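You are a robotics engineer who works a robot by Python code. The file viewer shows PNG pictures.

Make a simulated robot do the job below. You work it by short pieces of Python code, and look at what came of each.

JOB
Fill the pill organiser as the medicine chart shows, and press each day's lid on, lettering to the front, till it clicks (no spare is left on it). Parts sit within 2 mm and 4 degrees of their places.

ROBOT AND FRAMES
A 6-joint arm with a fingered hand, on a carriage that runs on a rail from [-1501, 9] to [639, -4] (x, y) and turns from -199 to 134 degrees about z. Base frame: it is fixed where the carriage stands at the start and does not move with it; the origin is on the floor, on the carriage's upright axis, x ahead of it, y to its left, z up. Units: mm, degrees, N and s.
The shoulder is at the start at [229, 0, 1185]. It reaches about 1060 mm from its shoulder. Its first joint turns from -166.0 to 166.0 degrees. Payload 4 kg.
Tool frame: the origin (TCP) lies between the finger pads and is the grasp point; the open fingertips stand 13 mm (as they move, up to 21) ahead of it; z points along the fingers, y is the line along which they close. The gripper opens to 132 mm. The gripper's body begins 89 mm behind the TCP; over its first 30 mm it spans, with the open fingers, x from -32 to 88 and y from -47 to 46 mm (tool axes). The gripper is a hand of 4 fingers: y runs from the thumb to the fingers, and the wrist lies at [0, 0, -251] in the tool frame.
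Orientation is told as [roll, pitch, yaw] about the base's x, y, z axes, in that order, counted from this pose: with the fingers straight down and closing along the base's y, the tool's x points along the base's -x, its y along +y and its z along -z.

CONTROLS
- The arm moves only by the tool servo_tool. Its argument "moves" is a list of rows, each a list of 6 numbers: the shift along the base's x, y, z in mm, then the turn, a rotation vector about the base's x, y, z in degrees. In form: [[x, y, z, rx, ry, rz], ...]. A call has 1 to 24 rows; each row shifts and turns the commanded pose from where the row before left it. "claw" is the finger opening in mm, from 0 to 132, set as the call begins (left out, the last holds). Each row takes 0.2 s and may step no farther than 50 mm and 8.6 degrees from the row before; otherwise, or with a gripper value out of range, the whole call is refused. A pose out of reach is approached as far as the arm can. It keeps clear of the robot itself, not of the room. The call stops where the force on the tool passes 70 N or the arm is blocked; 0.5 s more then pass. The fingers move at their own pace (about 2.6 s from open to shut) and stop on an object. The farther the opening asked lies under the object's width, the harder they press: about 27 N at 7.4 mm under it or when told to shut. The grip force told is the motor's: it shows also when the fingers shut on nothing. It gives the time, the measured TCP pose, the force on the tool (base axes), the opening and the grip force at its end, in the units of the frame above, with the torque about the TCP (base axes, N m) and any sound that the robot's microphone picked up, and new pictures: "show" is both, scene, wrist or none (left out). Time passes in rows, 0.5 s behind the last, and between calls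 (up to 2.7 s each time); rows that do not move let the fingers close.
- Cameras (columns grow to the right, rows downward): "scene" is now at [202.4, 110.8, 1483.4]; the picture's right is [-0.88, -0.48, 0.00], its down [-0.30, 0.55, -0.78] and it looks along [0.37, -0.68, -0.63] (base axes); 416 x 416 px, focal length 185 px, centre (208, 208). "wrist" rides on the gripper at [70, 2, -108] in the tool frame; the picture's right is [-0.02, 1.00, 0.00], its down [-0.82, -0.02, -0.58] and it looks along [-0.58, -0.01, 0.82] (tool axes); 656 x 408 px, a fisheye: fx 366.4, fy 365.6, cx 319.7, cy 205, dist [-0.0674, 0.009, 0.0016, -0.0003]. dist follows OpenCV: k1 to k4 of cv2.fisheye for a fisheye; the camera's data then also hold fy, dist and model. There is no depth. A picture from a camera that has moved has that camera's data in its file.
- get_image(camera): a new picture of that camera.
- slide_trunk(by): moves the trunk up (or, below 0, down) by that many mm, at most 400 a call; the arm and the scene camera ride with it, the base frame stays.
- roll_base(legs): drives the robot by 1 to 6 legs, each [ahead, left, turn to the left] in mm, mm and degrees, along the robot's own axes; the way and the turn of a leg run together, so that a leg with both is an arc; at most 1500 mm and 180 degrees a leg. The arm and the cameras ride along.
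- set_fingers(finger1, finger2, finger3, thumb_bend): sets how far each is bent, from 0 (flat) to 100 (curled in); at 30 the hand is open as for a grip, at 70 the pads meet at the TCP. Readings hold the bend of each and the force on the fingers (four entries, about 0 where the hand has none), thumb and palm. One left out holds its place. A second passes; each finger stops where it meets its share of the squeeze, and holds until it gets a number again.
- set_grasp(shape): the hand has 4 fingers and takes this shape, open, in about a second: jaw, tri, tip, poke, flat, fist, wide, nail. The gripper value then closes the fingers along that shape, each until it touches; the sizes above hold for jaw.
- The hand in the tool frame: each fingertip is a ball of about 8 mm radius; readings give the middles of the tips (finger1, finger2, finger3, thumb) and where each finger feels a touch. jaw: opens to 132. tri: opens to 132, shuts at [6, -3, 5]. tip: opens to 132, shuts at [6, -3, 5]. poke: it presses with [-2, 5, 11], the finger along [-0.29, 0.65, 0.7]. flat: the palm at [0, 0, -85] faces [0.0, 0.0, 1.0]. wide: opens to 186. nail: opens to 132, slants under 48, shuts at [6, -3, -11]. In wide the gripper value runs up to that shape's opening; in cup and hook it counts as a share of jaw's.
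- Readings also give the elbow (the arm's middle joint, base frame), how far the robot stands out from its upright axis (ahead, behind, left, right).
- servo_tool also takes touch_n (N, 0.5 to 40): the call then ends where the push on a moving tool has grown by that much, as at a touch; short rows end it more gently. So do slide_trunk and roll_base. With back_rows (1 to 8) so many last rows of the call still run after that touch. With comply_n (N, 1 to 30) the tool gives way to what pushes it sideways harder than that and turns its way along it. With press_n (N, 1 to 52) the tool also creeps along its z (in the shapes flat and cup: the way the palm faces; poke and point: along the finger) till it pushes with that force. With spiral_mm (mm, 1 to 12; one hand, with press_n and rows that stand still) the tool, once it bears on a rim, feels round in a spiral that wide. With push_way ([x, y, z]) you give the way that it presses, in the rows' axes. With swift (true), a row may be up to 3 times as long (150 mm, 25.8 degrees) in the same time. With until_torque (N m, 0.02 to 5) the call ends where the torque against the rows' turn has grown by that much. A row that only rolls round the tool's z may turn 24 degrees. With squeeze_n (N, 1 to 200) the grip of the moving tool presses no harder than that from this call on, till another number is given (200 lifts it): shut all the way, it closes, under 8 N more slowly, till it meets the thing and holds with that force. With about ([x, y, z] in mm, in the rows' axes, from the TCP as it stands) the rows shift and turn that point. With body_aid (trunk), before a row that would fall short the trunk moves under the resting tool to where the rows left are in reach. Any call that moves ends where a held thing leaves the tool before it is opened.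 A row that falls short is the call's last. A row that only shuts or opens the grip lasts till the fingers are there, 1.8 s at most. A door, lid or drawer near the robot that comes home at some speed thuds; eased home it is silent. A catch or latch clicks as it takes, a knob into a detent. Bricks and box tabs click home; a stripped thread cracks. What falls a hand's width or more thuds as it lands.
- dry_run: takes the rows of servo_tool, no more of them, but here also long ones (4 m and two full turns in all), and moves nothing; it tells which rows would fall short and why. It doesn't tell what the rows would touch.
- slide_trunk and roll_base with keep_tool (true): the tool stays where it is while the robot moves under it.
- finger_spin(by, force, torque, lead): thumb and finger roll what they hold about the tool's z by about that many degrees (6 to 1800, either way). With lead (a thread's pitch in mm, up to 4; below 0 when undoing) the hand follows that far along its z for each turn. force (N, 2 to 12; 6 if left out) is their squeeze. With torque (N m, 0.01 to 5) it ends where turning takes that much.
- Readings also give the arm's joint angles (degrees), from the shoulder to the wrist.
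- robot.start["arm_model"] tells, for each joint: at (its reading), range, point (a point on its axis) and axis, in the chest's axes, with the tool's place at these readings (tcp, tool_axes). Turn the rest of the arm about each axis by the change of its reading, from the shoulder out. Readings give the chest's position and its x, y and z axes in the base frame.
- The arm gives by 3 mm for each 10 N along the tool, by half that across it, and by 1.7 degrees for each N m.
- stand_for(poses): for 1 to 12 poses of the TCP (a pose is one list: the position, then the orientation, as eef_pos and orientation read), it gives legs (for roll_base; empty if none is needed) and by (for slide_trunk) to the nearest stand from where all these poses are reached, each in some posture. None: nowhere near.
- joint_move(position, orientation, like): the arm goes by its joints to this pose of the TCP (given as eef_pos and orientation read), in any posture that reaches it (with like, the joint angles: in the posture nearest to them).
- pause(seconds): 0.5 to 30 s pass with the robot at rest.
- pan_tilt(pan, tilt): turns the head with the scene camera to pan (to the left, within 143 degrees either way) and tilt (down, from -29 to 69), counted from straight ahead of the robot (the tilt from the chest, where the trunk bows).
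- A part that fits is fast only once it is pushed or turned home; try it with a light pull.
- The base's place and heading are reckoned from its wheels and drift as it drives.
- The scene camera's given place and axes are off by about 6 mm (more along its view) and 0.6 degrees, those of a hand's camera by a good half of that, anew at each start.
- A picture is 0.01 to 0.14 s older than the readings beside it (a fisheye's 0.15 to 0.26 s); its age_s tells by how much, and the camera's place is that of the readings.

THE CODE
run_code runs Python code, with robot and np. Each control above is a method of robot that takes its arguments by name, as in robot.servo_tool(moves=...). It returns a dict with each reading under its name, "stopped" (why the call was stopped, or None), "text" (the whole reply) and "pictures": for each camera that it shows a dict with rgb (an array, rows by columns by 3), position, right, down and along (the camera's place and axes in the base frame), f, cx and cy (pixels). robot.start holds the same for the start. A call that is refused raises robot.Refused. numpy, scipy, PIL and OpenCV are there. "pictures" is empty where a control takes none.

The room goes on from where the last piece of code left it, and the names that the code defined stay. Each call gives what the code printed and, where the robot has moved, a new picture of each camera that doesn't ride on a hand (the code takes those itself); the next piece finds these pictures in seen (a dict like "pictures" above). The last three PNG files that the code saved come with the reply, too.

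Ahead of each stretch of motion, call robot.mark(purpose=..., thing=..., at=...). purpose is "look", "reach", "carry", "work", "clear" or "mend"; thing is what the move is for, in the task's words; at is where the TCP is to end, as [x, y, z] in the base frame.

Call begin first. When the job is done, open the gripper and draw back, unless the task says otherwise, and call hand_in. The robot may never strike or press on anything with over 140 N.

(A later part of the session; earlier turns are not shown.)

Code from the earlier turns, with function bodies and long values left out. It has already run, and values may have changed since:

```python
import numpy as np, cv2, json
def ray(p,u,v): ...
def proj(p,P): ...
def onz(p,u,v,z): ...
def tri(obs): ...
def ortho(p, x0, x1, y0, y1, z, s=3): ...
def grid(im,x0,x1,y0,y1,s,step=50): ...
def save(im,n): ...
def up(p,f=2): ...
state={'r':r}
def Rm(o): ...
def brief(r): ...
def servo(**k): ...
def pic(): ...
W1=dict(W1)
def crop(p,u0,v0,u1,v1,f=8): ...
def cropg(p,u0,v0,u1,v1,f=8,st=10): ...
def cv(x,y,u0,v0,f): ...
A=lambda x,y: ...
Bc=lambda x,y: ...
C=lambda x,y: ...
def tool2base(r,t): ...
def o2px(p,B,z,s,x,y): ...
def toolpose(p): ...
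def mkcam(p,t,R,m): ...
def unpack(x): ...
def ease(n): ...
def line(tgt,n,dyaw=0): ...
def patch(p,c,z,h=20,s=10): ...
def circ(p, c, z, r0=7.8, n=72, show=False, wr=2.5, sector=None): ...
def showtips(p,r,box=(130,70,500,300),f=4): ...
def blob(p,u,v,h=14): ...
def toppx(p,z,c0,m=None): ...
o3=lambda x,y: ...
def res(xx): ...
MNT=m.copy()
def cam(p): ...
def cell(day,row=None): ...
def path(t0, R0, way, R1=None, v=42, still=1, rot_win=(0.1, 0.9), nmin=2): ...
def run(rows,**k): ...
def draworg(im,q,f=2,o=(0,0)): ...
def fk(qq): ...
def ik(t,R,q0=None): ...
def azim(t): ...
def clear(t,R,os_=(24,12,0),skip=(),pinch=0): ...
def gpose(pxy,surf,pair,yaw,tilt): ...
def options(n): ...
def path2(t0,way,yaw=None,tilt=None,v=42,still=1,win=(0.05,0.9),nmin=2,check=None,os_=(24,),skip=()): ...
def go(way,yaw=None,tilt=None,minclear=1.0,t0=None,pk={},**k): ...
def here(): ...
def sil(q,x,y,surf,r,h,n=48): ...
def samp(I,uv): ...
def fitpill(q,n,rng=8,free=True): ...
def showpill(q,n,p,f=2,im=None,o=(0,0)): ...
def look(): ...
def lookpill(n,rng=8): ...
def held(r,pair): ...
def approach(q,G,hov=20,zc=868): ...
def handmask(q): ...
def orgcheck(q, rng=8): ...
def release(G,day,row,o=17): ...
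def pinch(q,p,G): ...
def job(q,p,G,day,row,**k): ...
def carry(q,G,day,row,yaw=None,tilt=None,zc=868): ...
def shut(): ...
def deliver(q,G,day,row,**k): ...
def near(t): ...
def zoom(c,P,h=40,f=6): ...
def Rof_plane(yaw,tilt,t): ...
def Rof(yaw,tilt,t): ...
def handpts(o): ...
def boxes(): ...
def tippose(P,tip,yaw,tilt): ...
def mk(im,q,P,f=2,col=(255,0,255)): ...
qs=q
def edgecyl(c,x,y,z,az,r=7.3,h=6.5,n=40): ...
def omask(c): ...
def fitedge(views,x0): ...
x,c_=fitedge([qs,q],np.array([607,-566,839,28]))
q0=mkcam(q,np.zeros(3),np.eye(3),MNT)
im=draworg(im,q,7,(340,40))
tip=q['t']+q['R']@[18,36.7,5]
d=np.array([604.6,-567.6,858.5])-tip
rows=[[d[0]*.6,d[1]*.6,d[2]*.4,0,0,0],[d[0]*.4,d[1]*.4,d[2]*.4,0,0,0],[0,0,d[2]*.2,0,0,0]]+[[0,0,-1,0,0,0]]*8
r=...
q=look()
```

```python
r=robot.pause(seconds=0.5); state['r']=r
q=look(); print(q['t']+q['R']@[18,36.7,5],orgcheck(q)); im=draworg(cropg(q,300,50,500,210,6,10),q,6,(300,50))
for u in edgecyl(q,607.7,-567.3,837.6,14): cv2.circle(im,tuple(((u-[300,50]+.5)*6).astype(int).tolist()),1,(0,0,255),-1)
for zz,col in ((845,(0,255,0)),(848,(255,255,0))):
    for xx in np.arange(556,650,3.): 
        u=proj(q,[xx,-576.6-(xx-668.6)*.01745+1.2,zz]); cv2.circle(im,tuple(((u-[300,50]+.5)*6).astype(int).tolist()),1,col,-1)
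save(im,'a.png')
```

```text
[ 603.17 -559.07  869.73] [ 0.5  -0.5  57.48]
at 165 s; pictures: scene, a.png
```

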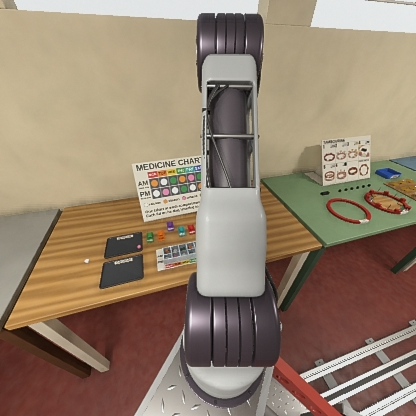

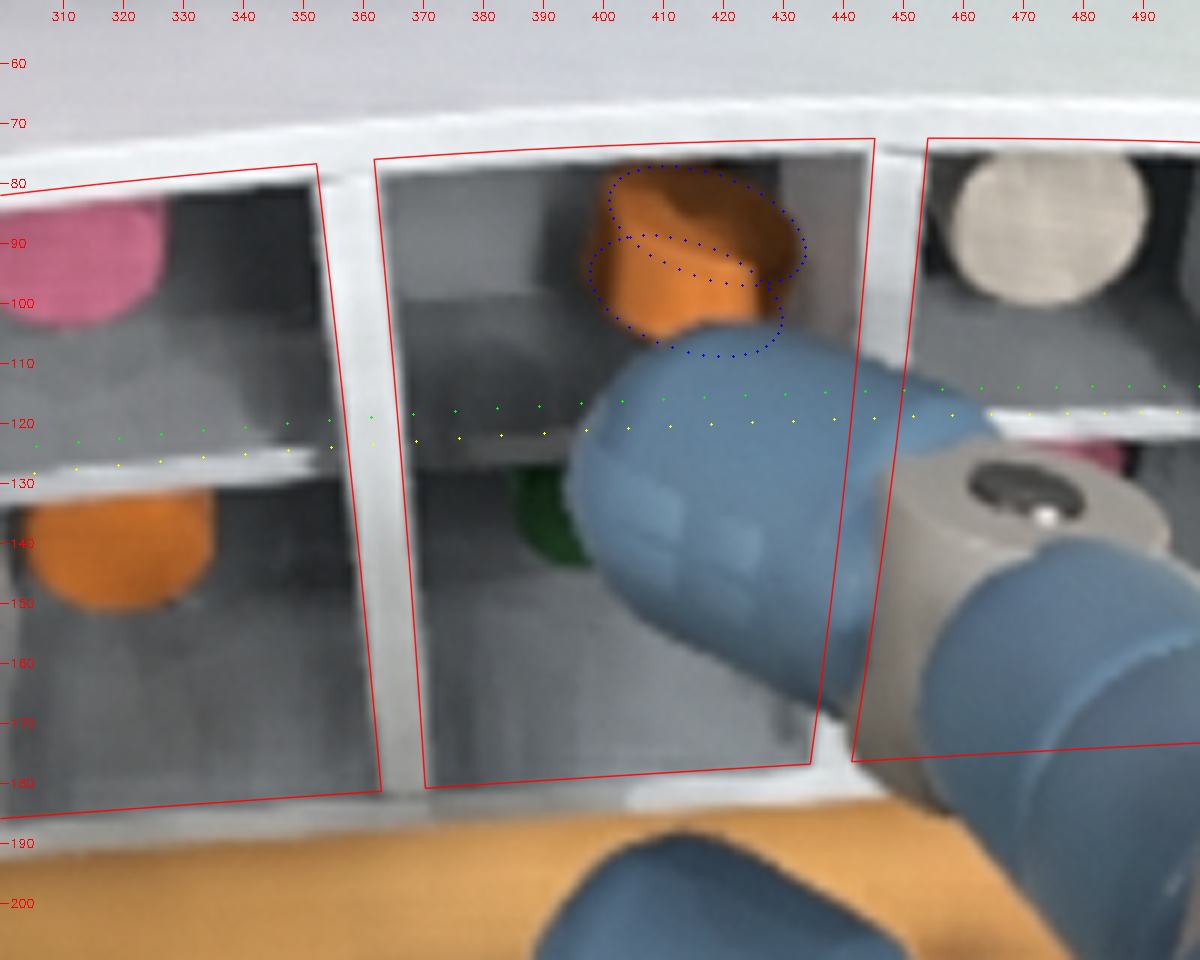

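```python
tip=q['t']+q['R']@[18,36.7,5]; d=np.array([605.0,-565.8,858.5])-tip
robot.mark(purpose='mend',thing='orange vitamin tablet standing on edge in SAT PM',at=list(map(float,q['t']+d+[0,0,-4])))
rows=[[d[0]*.7,d[1]*.7,d[2]*.5,0,0,0],[d[0]*.3,d[1]*.3,d[2]*.5,0,0,0]]+[[0,0,-1,0,0,0]]*8
r=servo(moves=[[float(x) for x in a] for a in rows],touch_n=2.0); brief(r); print(r['finger forces'],r.get('touch'),r['fingertips'][0])
q=look(); print(q['t']+q['R']@[18,36.7,5],[q['t']+q['R']@x for x in (r.get('touch') or []) if x]); save(draworg(cropg(q,300,60,500,220,6,10),q,6,(300,60)),'a.png')
```

```text
t 166.6 pos [566.4, -576.9, 868.4] ori [-2.5, -17.7, -97.7] F [-0.3, 0.4, 0.1] open 58.2 grip 0.0 stop stopped in row 6: the force on the tool changed by as much as was asked; the commanded pose now lies on the row's line, as far along as the tool got {}
[0.4, 0.1, 0.1, 0.0, 0.0, 0.1] [[14.8, 36.7, 13.6], None, None, None] [18.3, 37.2, 5.1]
[ 605.2  -566.53  856.44] [array([ 604.07, -572.11,  849.24])]
at 167 s; pictures: scene, a.png
```

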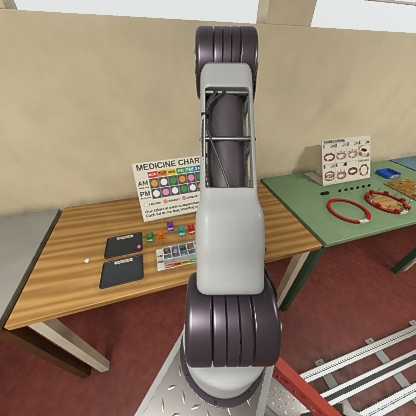

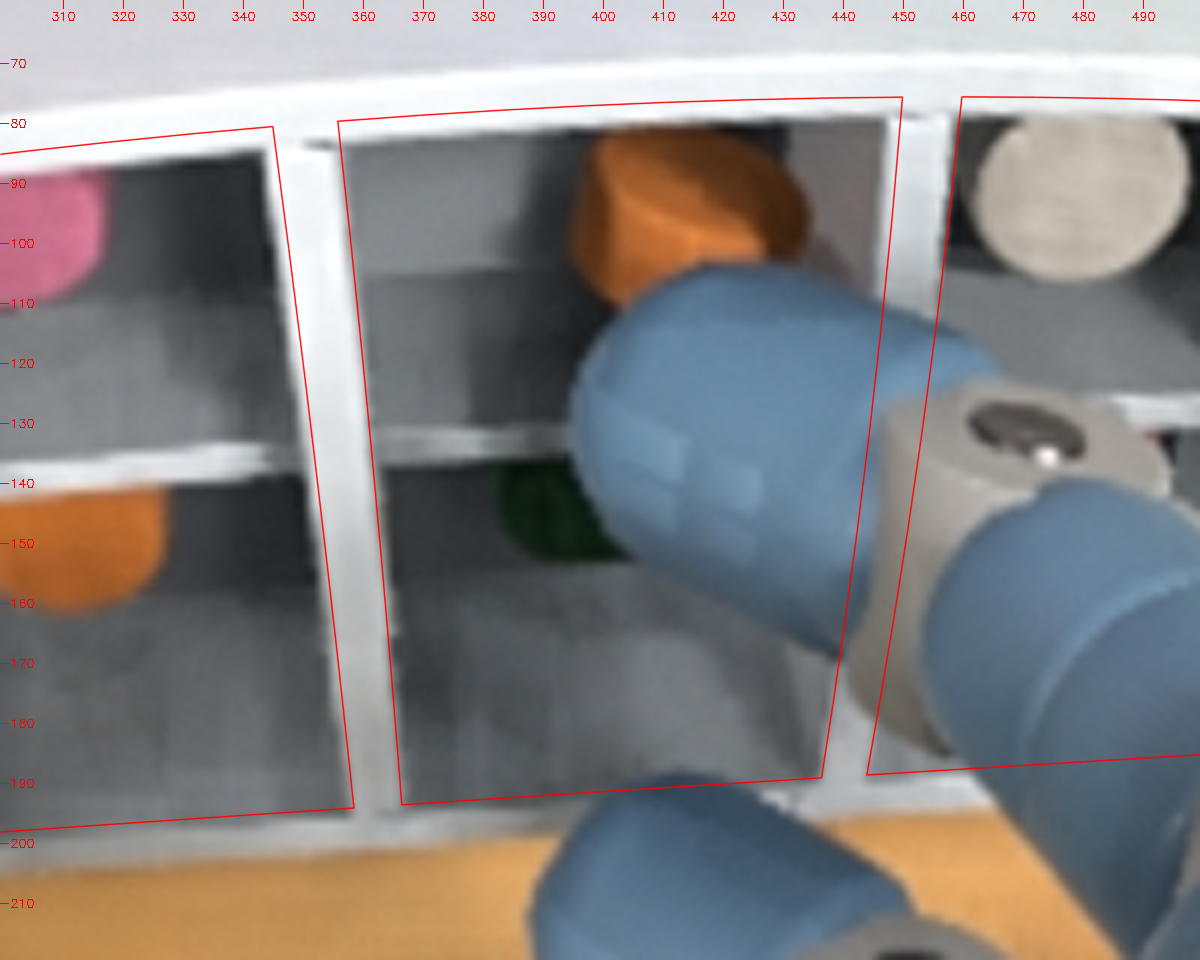

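```python
r=servo(moves=[[.5,1.5,-.3,0,0,0],[.3,1.2,-.5,0,0,0],[0]*6,[0]*6],press_n=2,push_way=[0,0,-1]); brief(r); print(r['finger forces'],r.get('touch'),r['fingertips'][0])
q=look(); print(q['t']+q['R']@[18,36.7,5],[q['t']+q['R']@x for x in (r.get('touch') or []) if x]); save(draworg(cropg(q,300,60,500,220,6,10),q,6,(300,60)),'a.png')
```

```text
t 167.5 pos [568.7, -574.3, 869.3] ori [-2.3, -17.7, -97.8] F [-1.2, -0.6, 2.1] open 57.5 grip 0.1 stop None {'mean force': [-0.94, -0.61, 1.52]}
[1.6, 0.1, 0.0, 0.0, 0.0, 0.1] [[21.1, 45.0, 5.4], None, None, None] [18.3, 36.3, 5.2]
[ 606.97 -564.48  856.55] [array([ 615.54, -562.9 ,  854.9 ])]
at 168 s; pictures: scene, a.png
```

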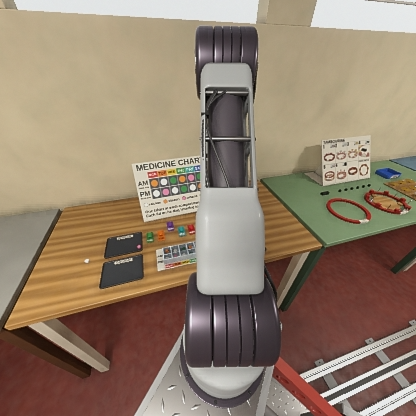

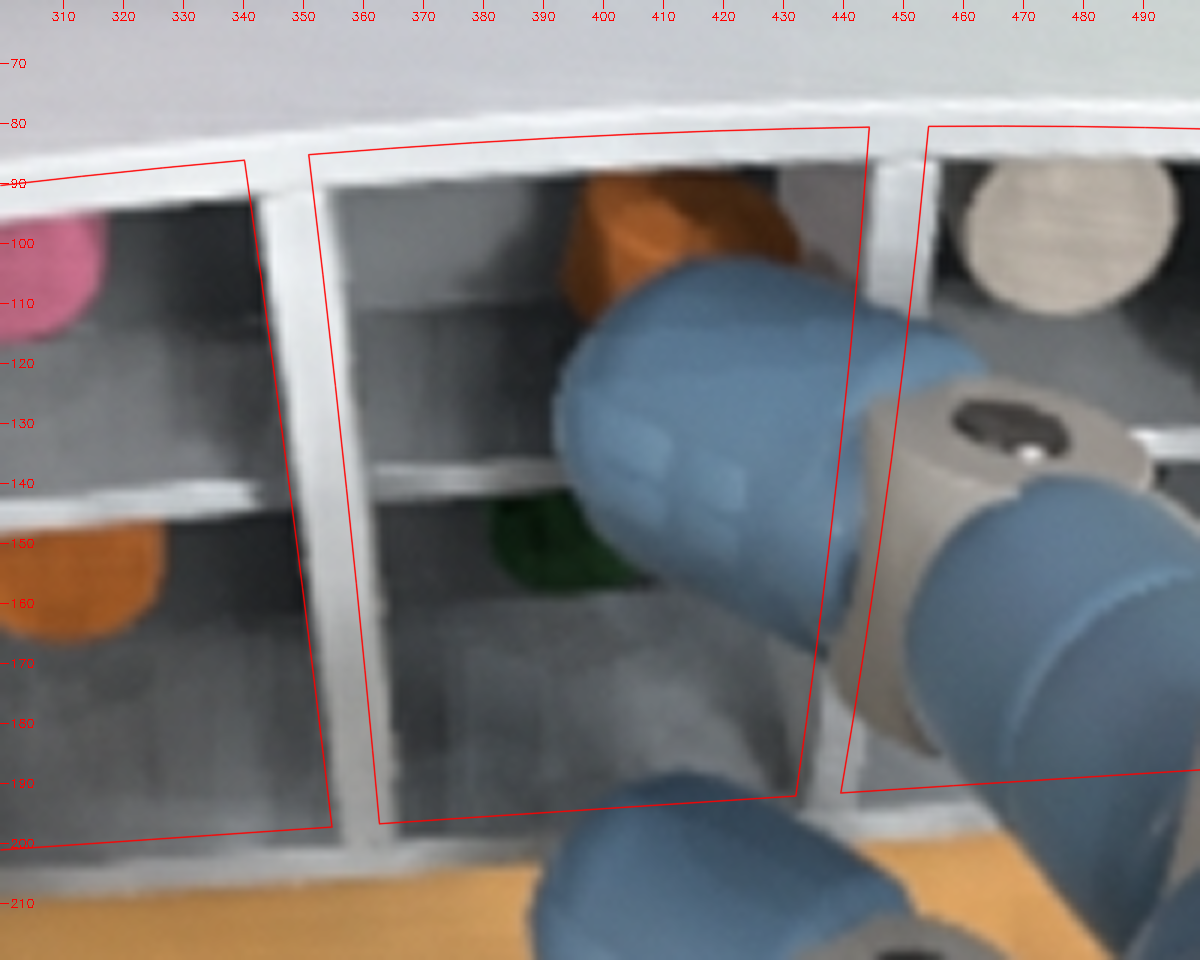

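```python
r=servo(moves=[[-1.5,0,0,0,0,0],[-1.2,0,0,0,0,0],[0]*6,[0]*6],press_n=1.5,push_way=[0,0,-1]); brief(r); print(r['finger forces'],r.get('touch'),r['fingertips'][0])
q=look(); print(q['t']+q['R']@[18,36.7,5],[q['t']+q['R']@x for x in (r.get('touch') or []) if x]); save(draworg(cropg(q,300,60,500,220,6,10),q,6,(300,60)),'a.png')
```

```text
t 168.8 pos [566.1, -574.6, 868.4] ori [-2.3, -17.7, -97.7] F [-0.9, 0.7, 1.2] open 58.4 grip 0.0 stop None {'mean force': [-0.18, 0.52, 2.45]}
[1.4, 0.0, 0.0, 0.0, 0.1, 0.0] [[23.1, 39.1, 15.5], None, None, None] [18.1, 38.4, 5.3]
[ 603.9  -564.34  856.88] [array([ 606.07, -562.98,  845.24])]
at 169 s; pictures: scene, a.png
```

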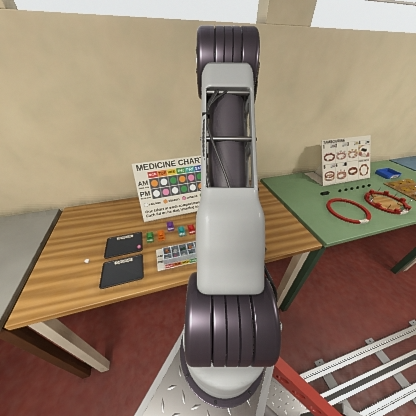

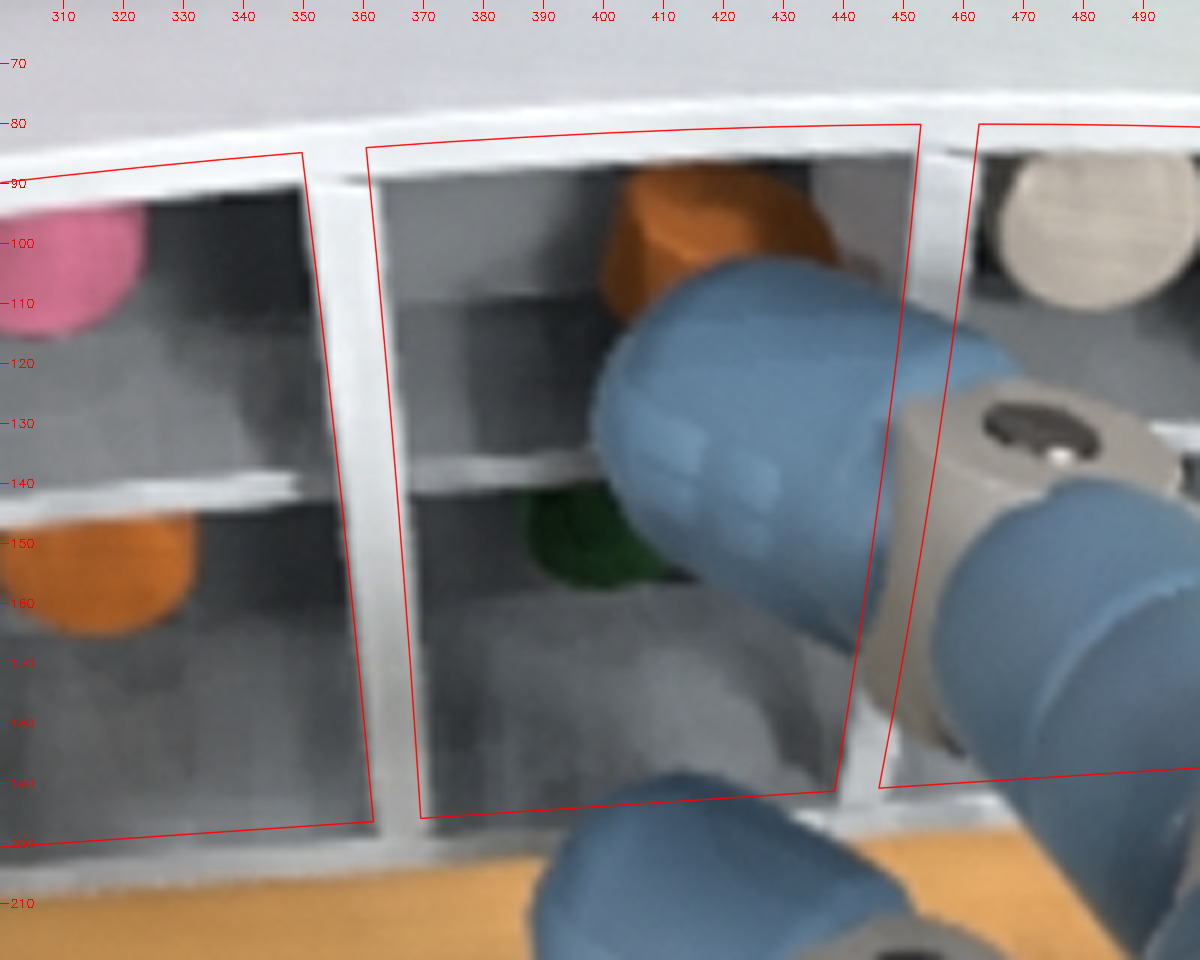

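```python
r=servo(moves=[[0,2,0,0,0,0],[0,2.2,0,0,0,0],[0,2.2,0,0,0,0],[0,1.6,0,0,0,0]],press_n=1.5,push_way=[0,0,-1]); brief(r); print(r['finger forces'],r.get('touch'))
q=look(); print(q['t']+q['R']@[18,36.7,5],[q['t']+q['R']@x for x in (r.get('touch') or []) if x]); save(draworg(cropg(q,300,60,500,220,6,10),q,6,(300,60)),'a.png')
tip=q['t']+q['R']@[18,36.7,5]; h=872-tip[2]
r=servo(moves=[[0,-1,h*.35,0,0,0],[0,-5,h*.45,0,0,0],[0,-4,h*.2,0,0,0],[0]*6,[0]*6]); brief(r)
q=look(); print(orgcheck(q)); save(draworg(up(q),q),'b.png')
```

```text
t 169.9 pos [564.4, -566.2, 866.1] ori [-2.5, -18.0, -97.8] F [0.3, 0.6, -0.1] open 57.9 grip 0.0 stop None {}
[0.0, 0.0, 0.1, 0.0, 0.0, 0.0] None
[ 602.9  -556.41  854.49] []
t 171.0 pos [564.4, -577.2, 883.7] ori [-2.5, -17.8, -97.7] F [-0.3, 0.3, 0.2] open 57.9 grip 0.1 stop None {'mean force': [0.74, -0.18, 0.38]}
[-1.   -1.75 57.74]
at 171 s; pictures: scene, a.png, b.png
```

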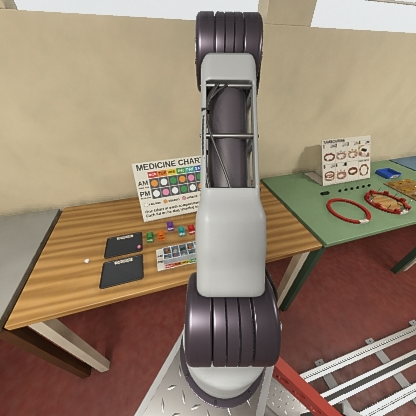

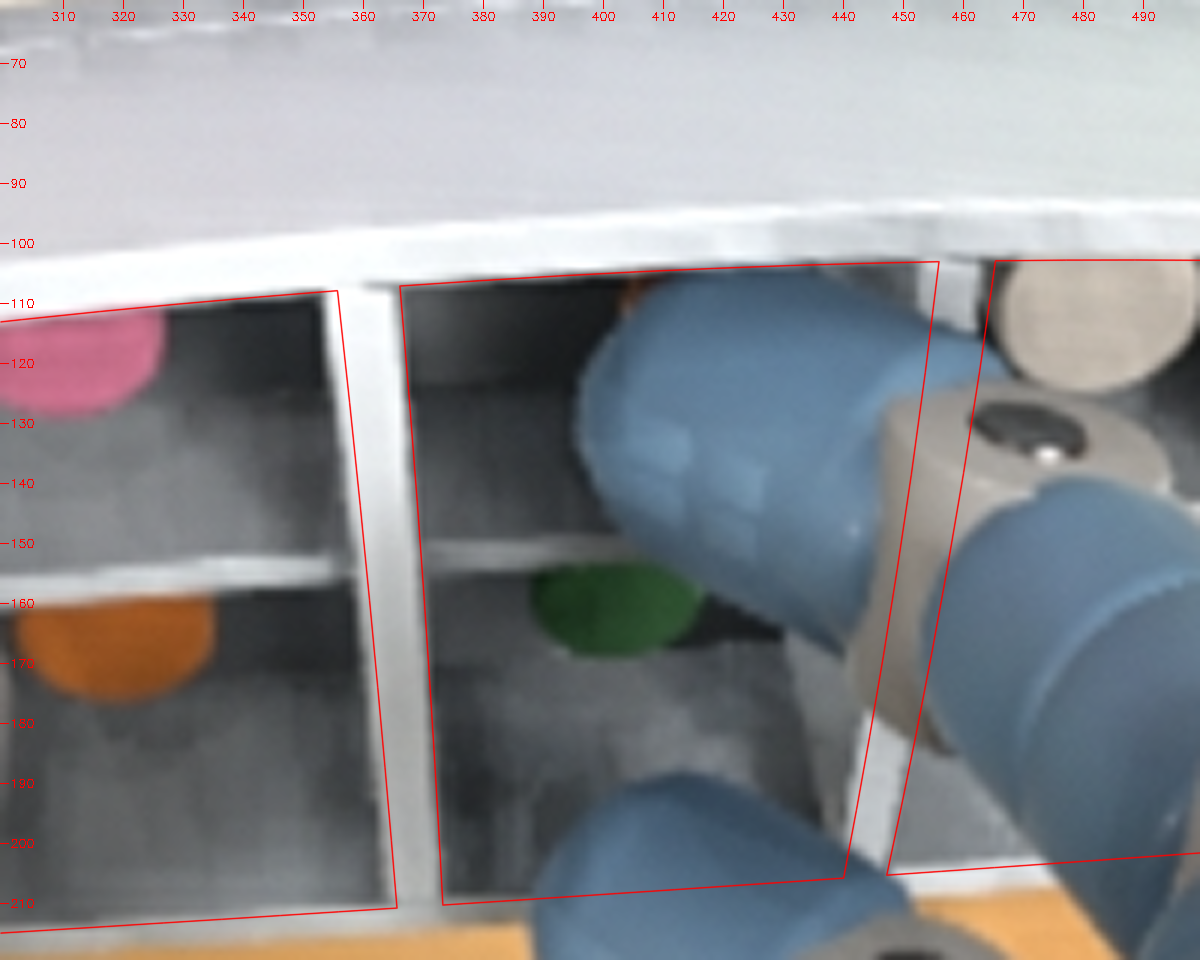

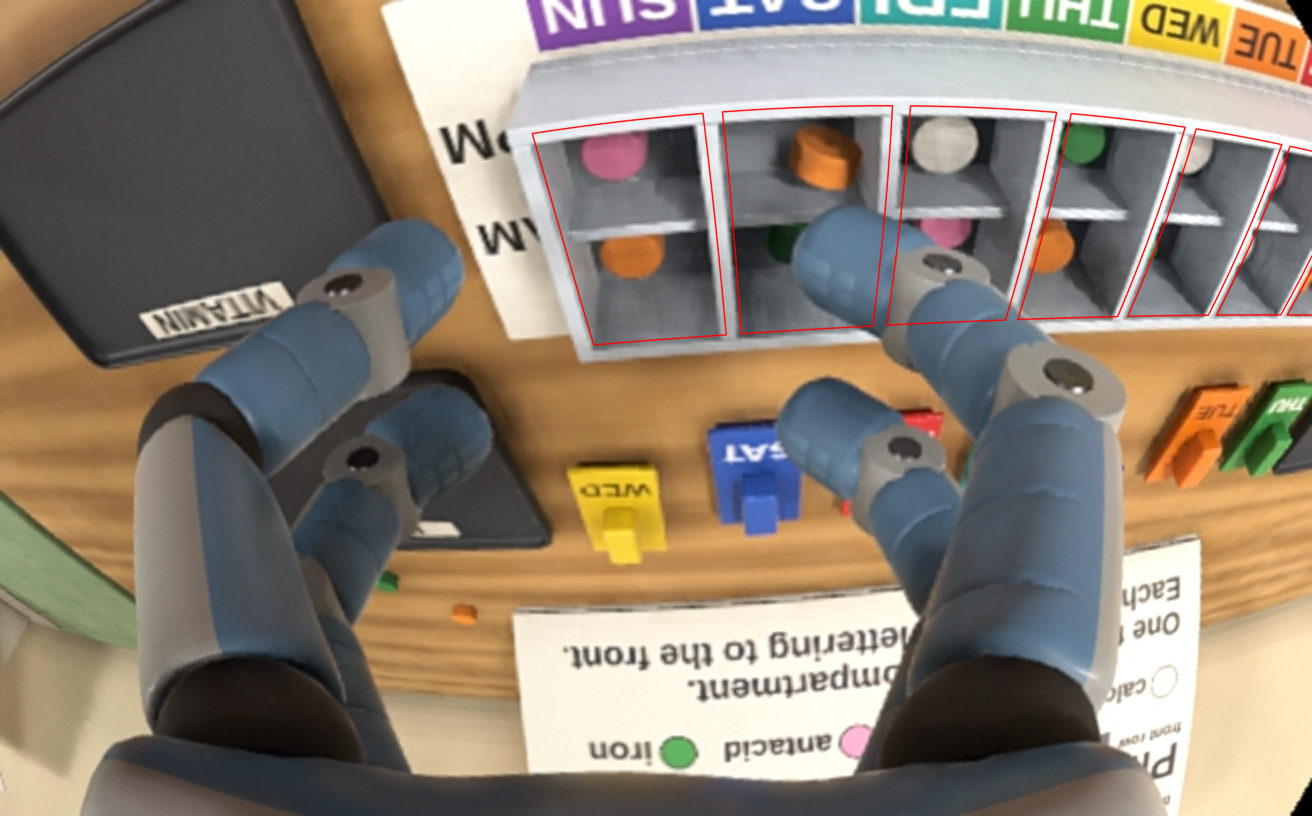

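```python
q0=mkcam(W1,np.zeros(3),np.eye(3),MNT)
for nm,u in (('dist132',(525.5,139)),('mid132',(548,192)),('thumb132',(101.5,150))):
    d=ray(q0,*u); print(nm,q0['position']+d*(26.5-q0['position'][0])/d[0])
q0=mkcam(q,np.zeros(3),np.eye(3),MNT)
for nm,u in (('dist58',(471,131.5)),('mid58',(534,187)),('thumb58',(171.5,143))):
    d=ray(q0,*u); print(nm,q0['position']+d*(26.5-q0['position'][0])/d[0])
x,c_=fitedge([q],np.array([607.5,-567,838,14])); print(x,c_,q['t'],orgcheck(q))
im=cropg(q,340,40,480,180,7,10)
for u in edgecyl(q,*x[:4])+x[4:6]: cv2.circle(im,tuple(((u-[340,40]+.5)*7).astype(int).tolist()),1,(0,0,255),-1)
im=draworg(im,q,7,(340,40)); save(im,'a.png')
```

```text
dist132 [ 26.5   65.96 -19.11]
mid132 [ 26.5   56.4  -48.65]
thumb132 [ 26.5  -66.33 -19.98]
dist58 [ 26.5   47.32 -15.97]
mid58 [ 26.5   53.14 -46.48]
thumb58 [ 26.5  -40.23 -20.02]
[ 606.15 -568.66  838.25   16.67   -0.23   -0.66] 2.6817352851333274 [ 564.59 -576.69  883.87] [-1.   -1.75 57.74]
at 171 s; pictures: a.png
```

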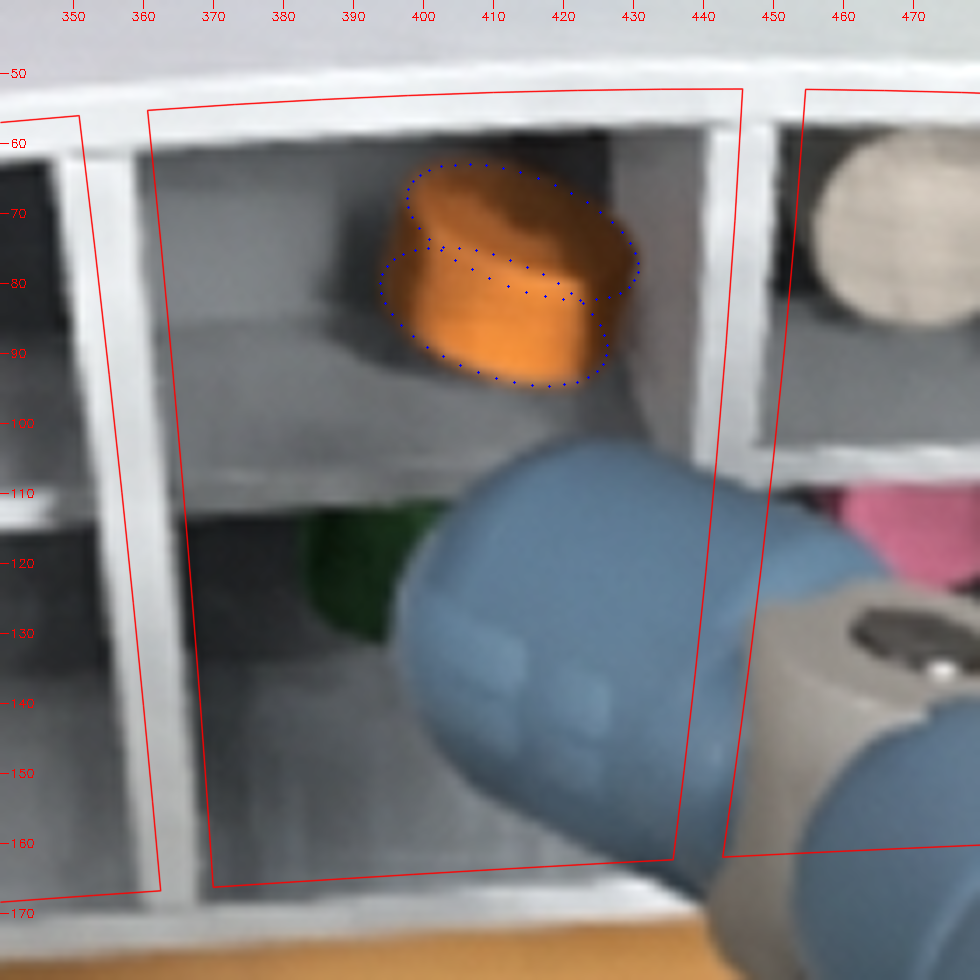

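```python
TIP=np.array([18,74,5.]); tip=q['t']+q['R']@TIP; goal=np.array([605.2,-564.3,860]); d=goal-tip; print(d,ik(q['t']+d,q['R']))
robot.mark(purpose='mend',thing='orange vitamin tablet standing on edge in SAT PM',at=list(map(float,q['t']+d+[0,0,-6])))
rows=[[d[0]*a,d[1]*a,0,0,0,0] for a in (.1,.16,.17,.17,.16,.12)]+[[d[0]*.08,d[1]*.08,-2,0,0,0],[d[0]*.04,d[1]*.04,-3,0,0,0],[0]*6,[0]*6]
r=servo(moves=[[float(x) for x in a] for a in rows],claw=132); brief(r); print(r['fingertips'])
q=look(); tip=q['t']+q['R']@TIP; print(tip,orgcheck(q),q['t']+q['R']@[-18,74,5]); save(draworg(up(q),q),'b.png')
```

```text
[-34.4    7.81 -10.54] [ 66.93  39.43 138.34  -7.06 -15.79 -96.78]
t 173.1 pos [531.1, -568.7, 880.7] ori [-2.5, -17.9, -97.8] F [0.0, -0.5, -0.4] open 131.5 grip 0.0 stop None {'mean force': [0.52, 0.23, -0.26]}
[[17.7, 74.7, 4.9], [-18.5, 73.7, 5.7], [-17.2, -73.6, 5.1], [18.6, -73.7, 6.4]]
[ 606.9  -563.97  866.71] [ 2.   -2.25 51.23] [ 602.23 -597.91  877.78]
at 173 s; pictures: scene, b.png
```

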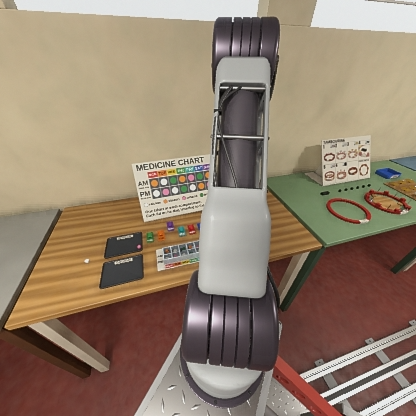

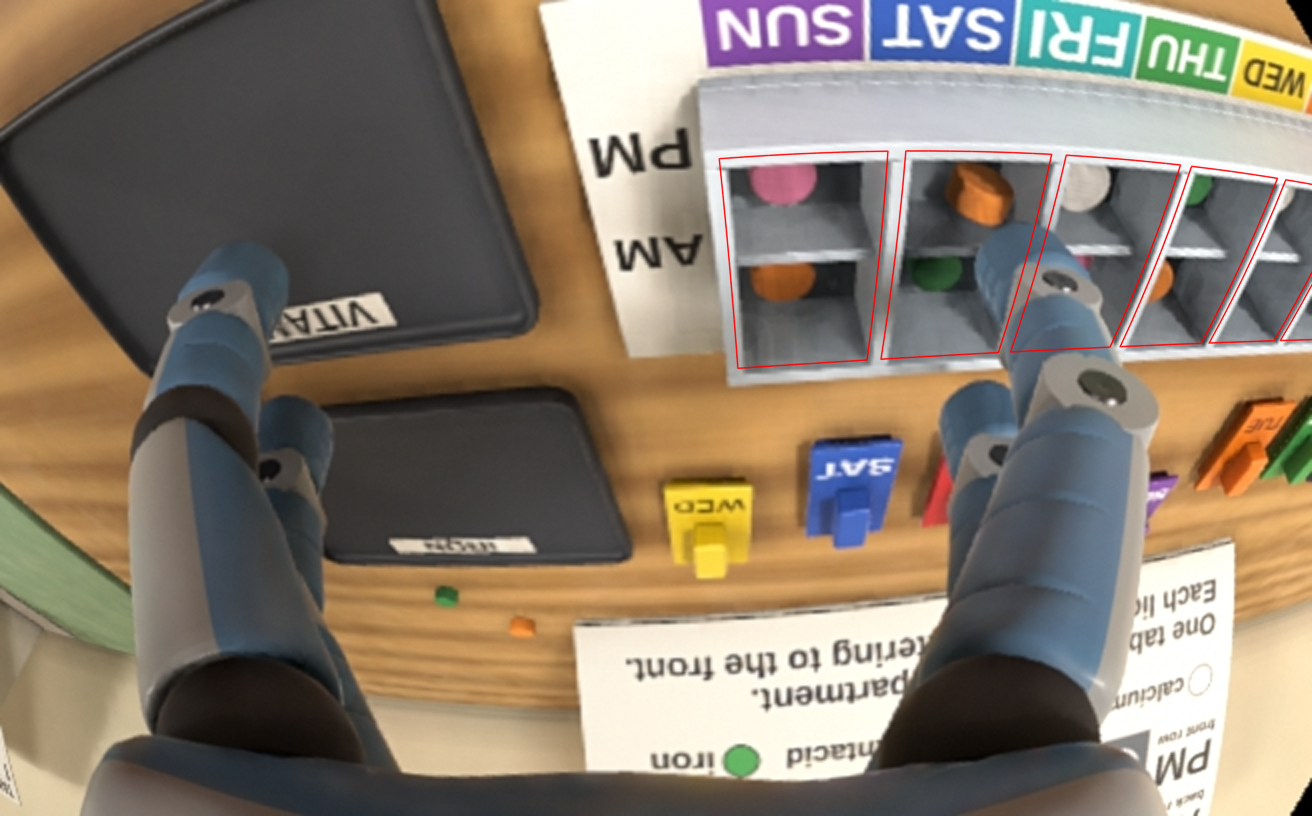

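```python
r=servo(moves=[[-.8,-.3,-5,0,0,0],[0,0,-3,0,0,0]]+[[0,0,-1.2,0,0,0]]*8,touch_n=2.0); brief(r); print(r['finger forces'],r.get('touch'),r['fingertips'][0])
q=look(); print(q['t']+q['R']@TIP,[q['t']+q['R']@x for x in (r.get('touch') or []) if x]); save(draworg(cropg(q,400,60,600,220,6,10),q,6,(400,60)),'a.png')
```

```text
t 175.4 pos [529.9, -568.4, 866.5] ori [-2.3, -17.9, -97.7] F [-0.1, 0.9, 3.4] open 132.1 grip 0.1 stop stopped in row 9: the force on the tool changed by as much as was asked; the commanded pose now lies on the row's line, as far along as the tool got {}
[2.6, 0.0, 0.0, 0.0, 0.0, 0.0] [[18.5, 76.0, 11.6], None, None, None] [17.7, 74.7, 4.9]
[ 605.31 -564.16  853.31] [array([ 606.83, -565.95,  846.81])]
at 175 s; pictures: scene, a.png
```

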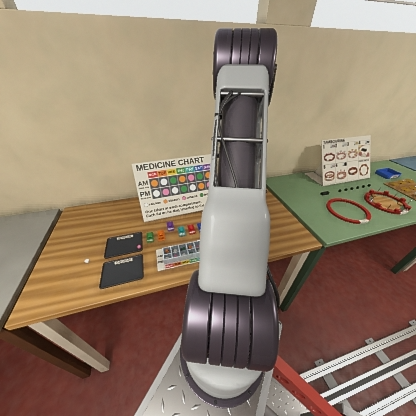

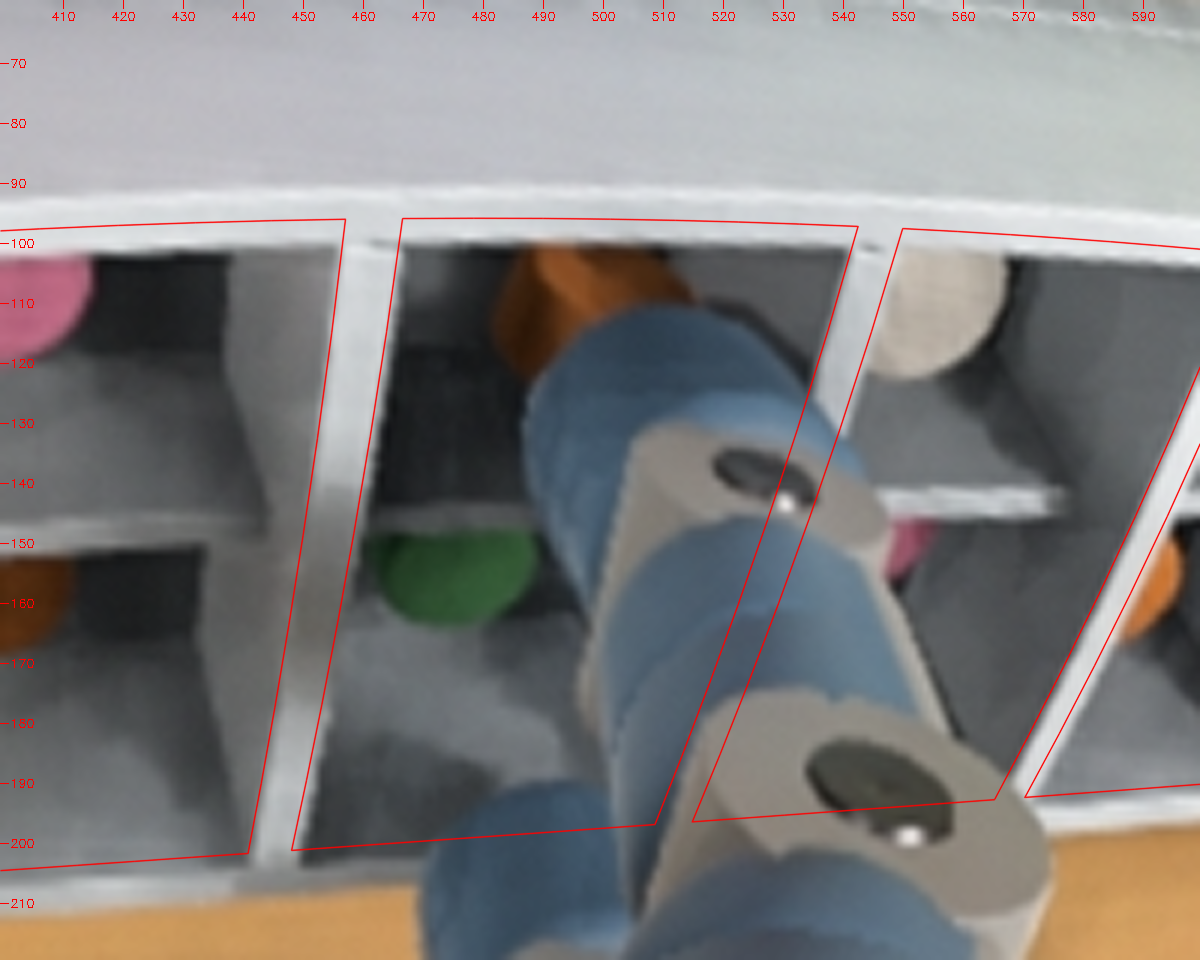

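```python
r=servo(moves=[[0,2,0,0,0,0],[0,2.5,0,0,0,0],[0,2.5,-.2,0,0,0],[0,2.5,-.5,0,0,0],[0]*6]); brief(r); print(r['finger forces'],r.get('touch'))
q=look(); print(q['t']+q['R']@TIP,[q['t']+q['R']@x for x in (r.get('touch') or []) if x]); save(draworg(cropg(q,400,60,600,220,6,10),q,6,(400,60)),'a.png')
r=servo(moves=[[0,-1,7,0,0,0],[0,-7,10,0,0,0],[0,-10,5,0,0,0],[0,-5,0,0,0,0],[0]*6,[0]*6]); brief(r)
q=look(); print(orgcheck(q)); save(draworg(up(q),q),'b.png')
```

```text
t 176.4 pos [531.1, -559.4, 867.1] ori [-2.3, -17.9, -97.7] F [0.3, 0.8, 2.2] open 132.0 grip 0.0 stop None {}
[2.1, 0.0, 0.0, 0.0, 0.0, 0.1] [[16.2, 73.7, 11.9], None, None, None]
[ 606.99 -554.66  853.72] [array([ 605.91, -558.37,  847.72])]
t 177.9 pos [531.3, -581.4, 887.7] ori [-2.6, -17.7, -97.7] F [-0.2, 0.4, -0.4] open 132.0 grip 0.1 stop None {'mean force': [0.16, -0.22, 0.18]}
[ 1.   -0.75 57.84]
at 178 s; pictures: scene, a.png, b.png
```

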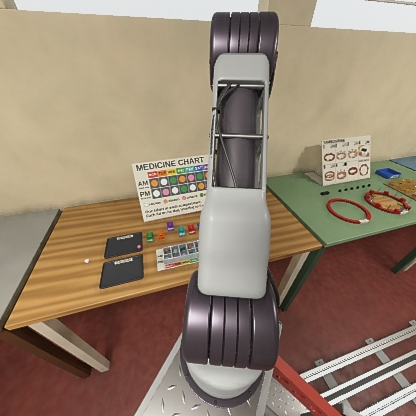

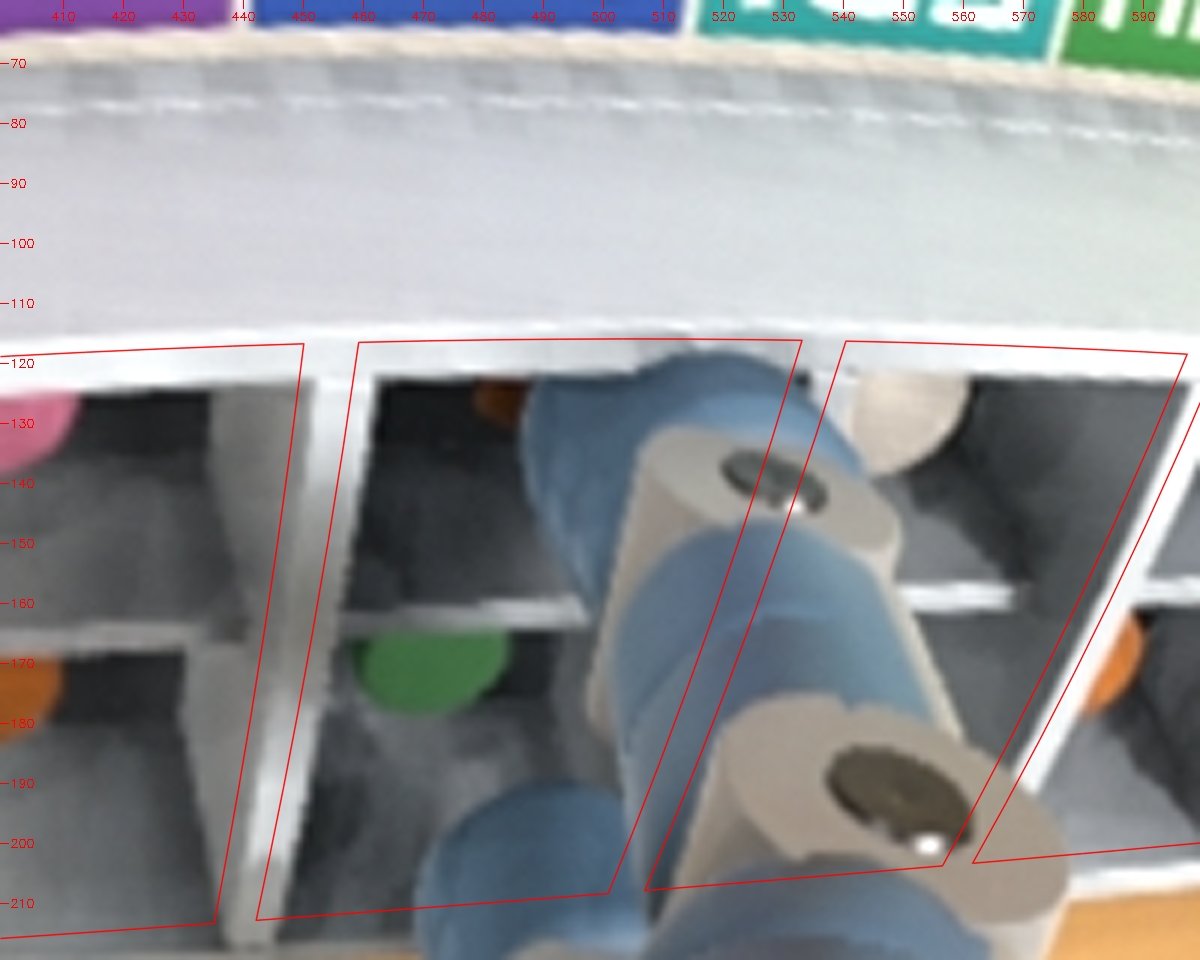

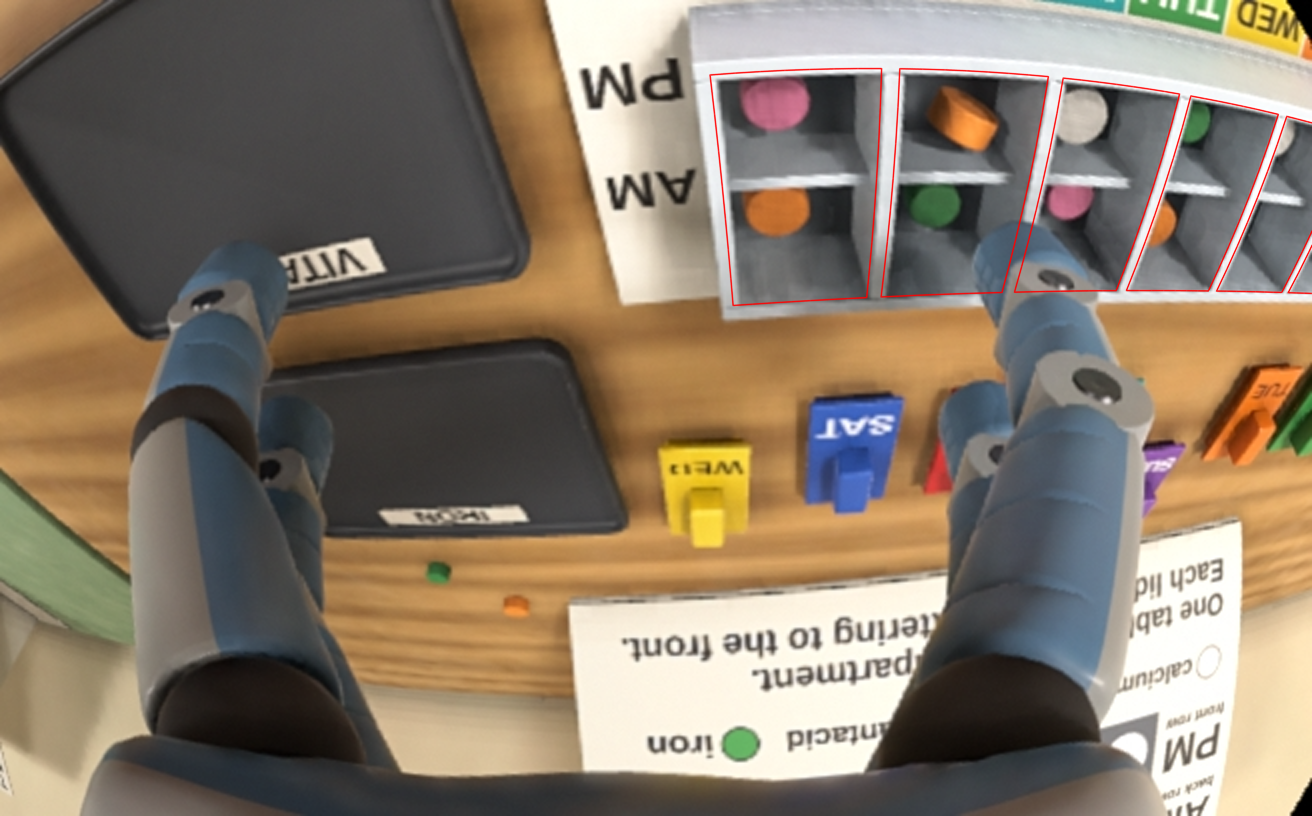

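```python
x,c_=fitedge([q],np.array([606,-566,838.5,30])); print(x,c_,q['t'],orgcheck(q),q['t']+q['R']@TIP)
im=cropg(q,430,20,550,120,9,10)
for u in edgecyl(q,*x[:4])+x[4:6]: cv2.circle(im,tuple(((u-[430,20]+.5)*9).astype(int).tolist()),1,(0,0,255),-1)
im=draworg(im,q,9,(430,20)); save(im,'a.png')
```

```text
[ 604.84 -566.37  838.92   21.12   -0.14   -0.47] 1.8996871709448455 [ 531.65 -582.27  887.11] [ 1.   -0.75 57.84] [ 606.65 -577.78  873.74]
at 178 s; pictures: a.png
```

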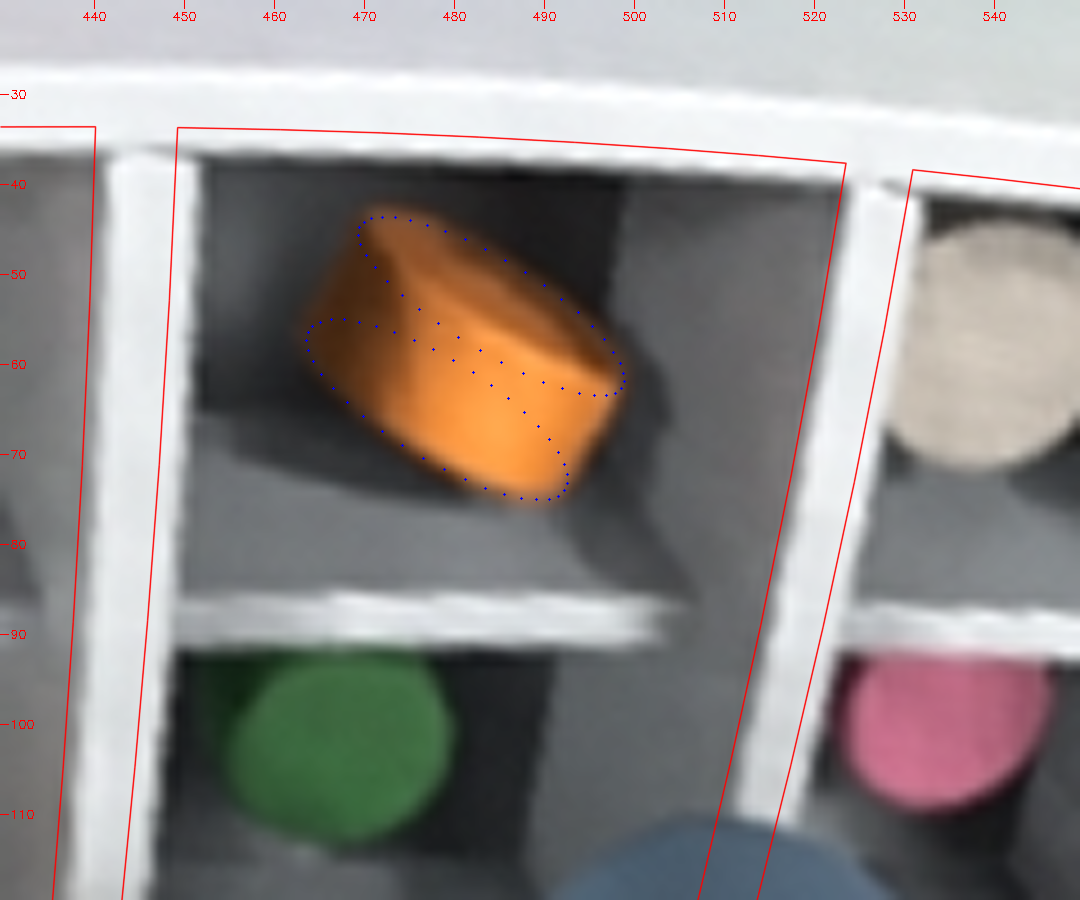

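```python
tip=q['t']+q['R']@TIP; goal=np.array([604.8,-563.2,857.5]); d=goal-tip
robot.mark(purpose='mend',thing='orange vitamin tablet standing on edge in SAT PM',at=list(map(float,q['t']+d+[0,0,-4])))
rows=[[d[0]*.6,d[1]*.6,d[2]*.25,0,0,0],[d[0]*.4,d[1]*.4,d[2]*.4,0,0,0],[0,0,d[2]*.35,0,0,0]]+[[0,0,-1.2,0,0,0]]*7
r=servo(moves=[[float(x) for x in a] for a in rows],touch_n=2.0); brief(r); print(r['finger forces'],r.get('touch'))
q=look(); tip=q['t']+q['R']@TIP; print(tip,[q['t']+q['R']@x for x in (r.get('touch') or []) if x])
if r['stopped'] and 851.5<tip[2]<855.5:
    L=min(9.5,-554.0-tip[1])
    r=servo(moves=[[.3,L*.2,-.4,0,0,0],[.4,L*.27,-.2,0,0,0],[.4,L*.28,-.5,0,0,0],[.3,L*.25,-1,0,0,0],[0]*6]); brief(r); print(r['finger forces'],r.get('touch'))
    q=look(); print(q['t']+q['R']@TIP,[q['t']+q['R']@x for x in (r.get('touch') or []) if x])
save(draworg(cropg(q,400,60,600,220,6,10),q,6,(400,60)),'a.png')
```

```text
t 180.7 pos [528.9, -567.2, 865.6] ori [-2.3, -17.8, -97.8] F [-0.5, -0.6, 2.0] open 132.1 grip 0.1 stop stopped in row 9: the force on the tool changed by as much as was asked; the commanded pose now lies on the row's line, as far along as the tool got {}
[1.8, 0.0, 0.0, 0.1, 0.1, 0.1] [[19.4, 75.8, 11.2], None, None, None]
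[ 603.79 -563.05  852.28] [array([ 605.25, -563.84,  845.89])]
t 182.0 pos [530.4, -557.9, 865.0] ori [-2.1, -17.8, -97.9] F [0.1, -0.4, 1.9] open 131.6 grip 0.0 stop None {}
[3.0, 0.0, 0.0, 0.1, 0.0, 0.0] [[18.2, 74.4, 8.1], None, None, None]
[ 605.38 -553.93  852.02] [array([ 605.56, -554.72,  849.  ])]
at 182 s; pictures: scene, a.png
```

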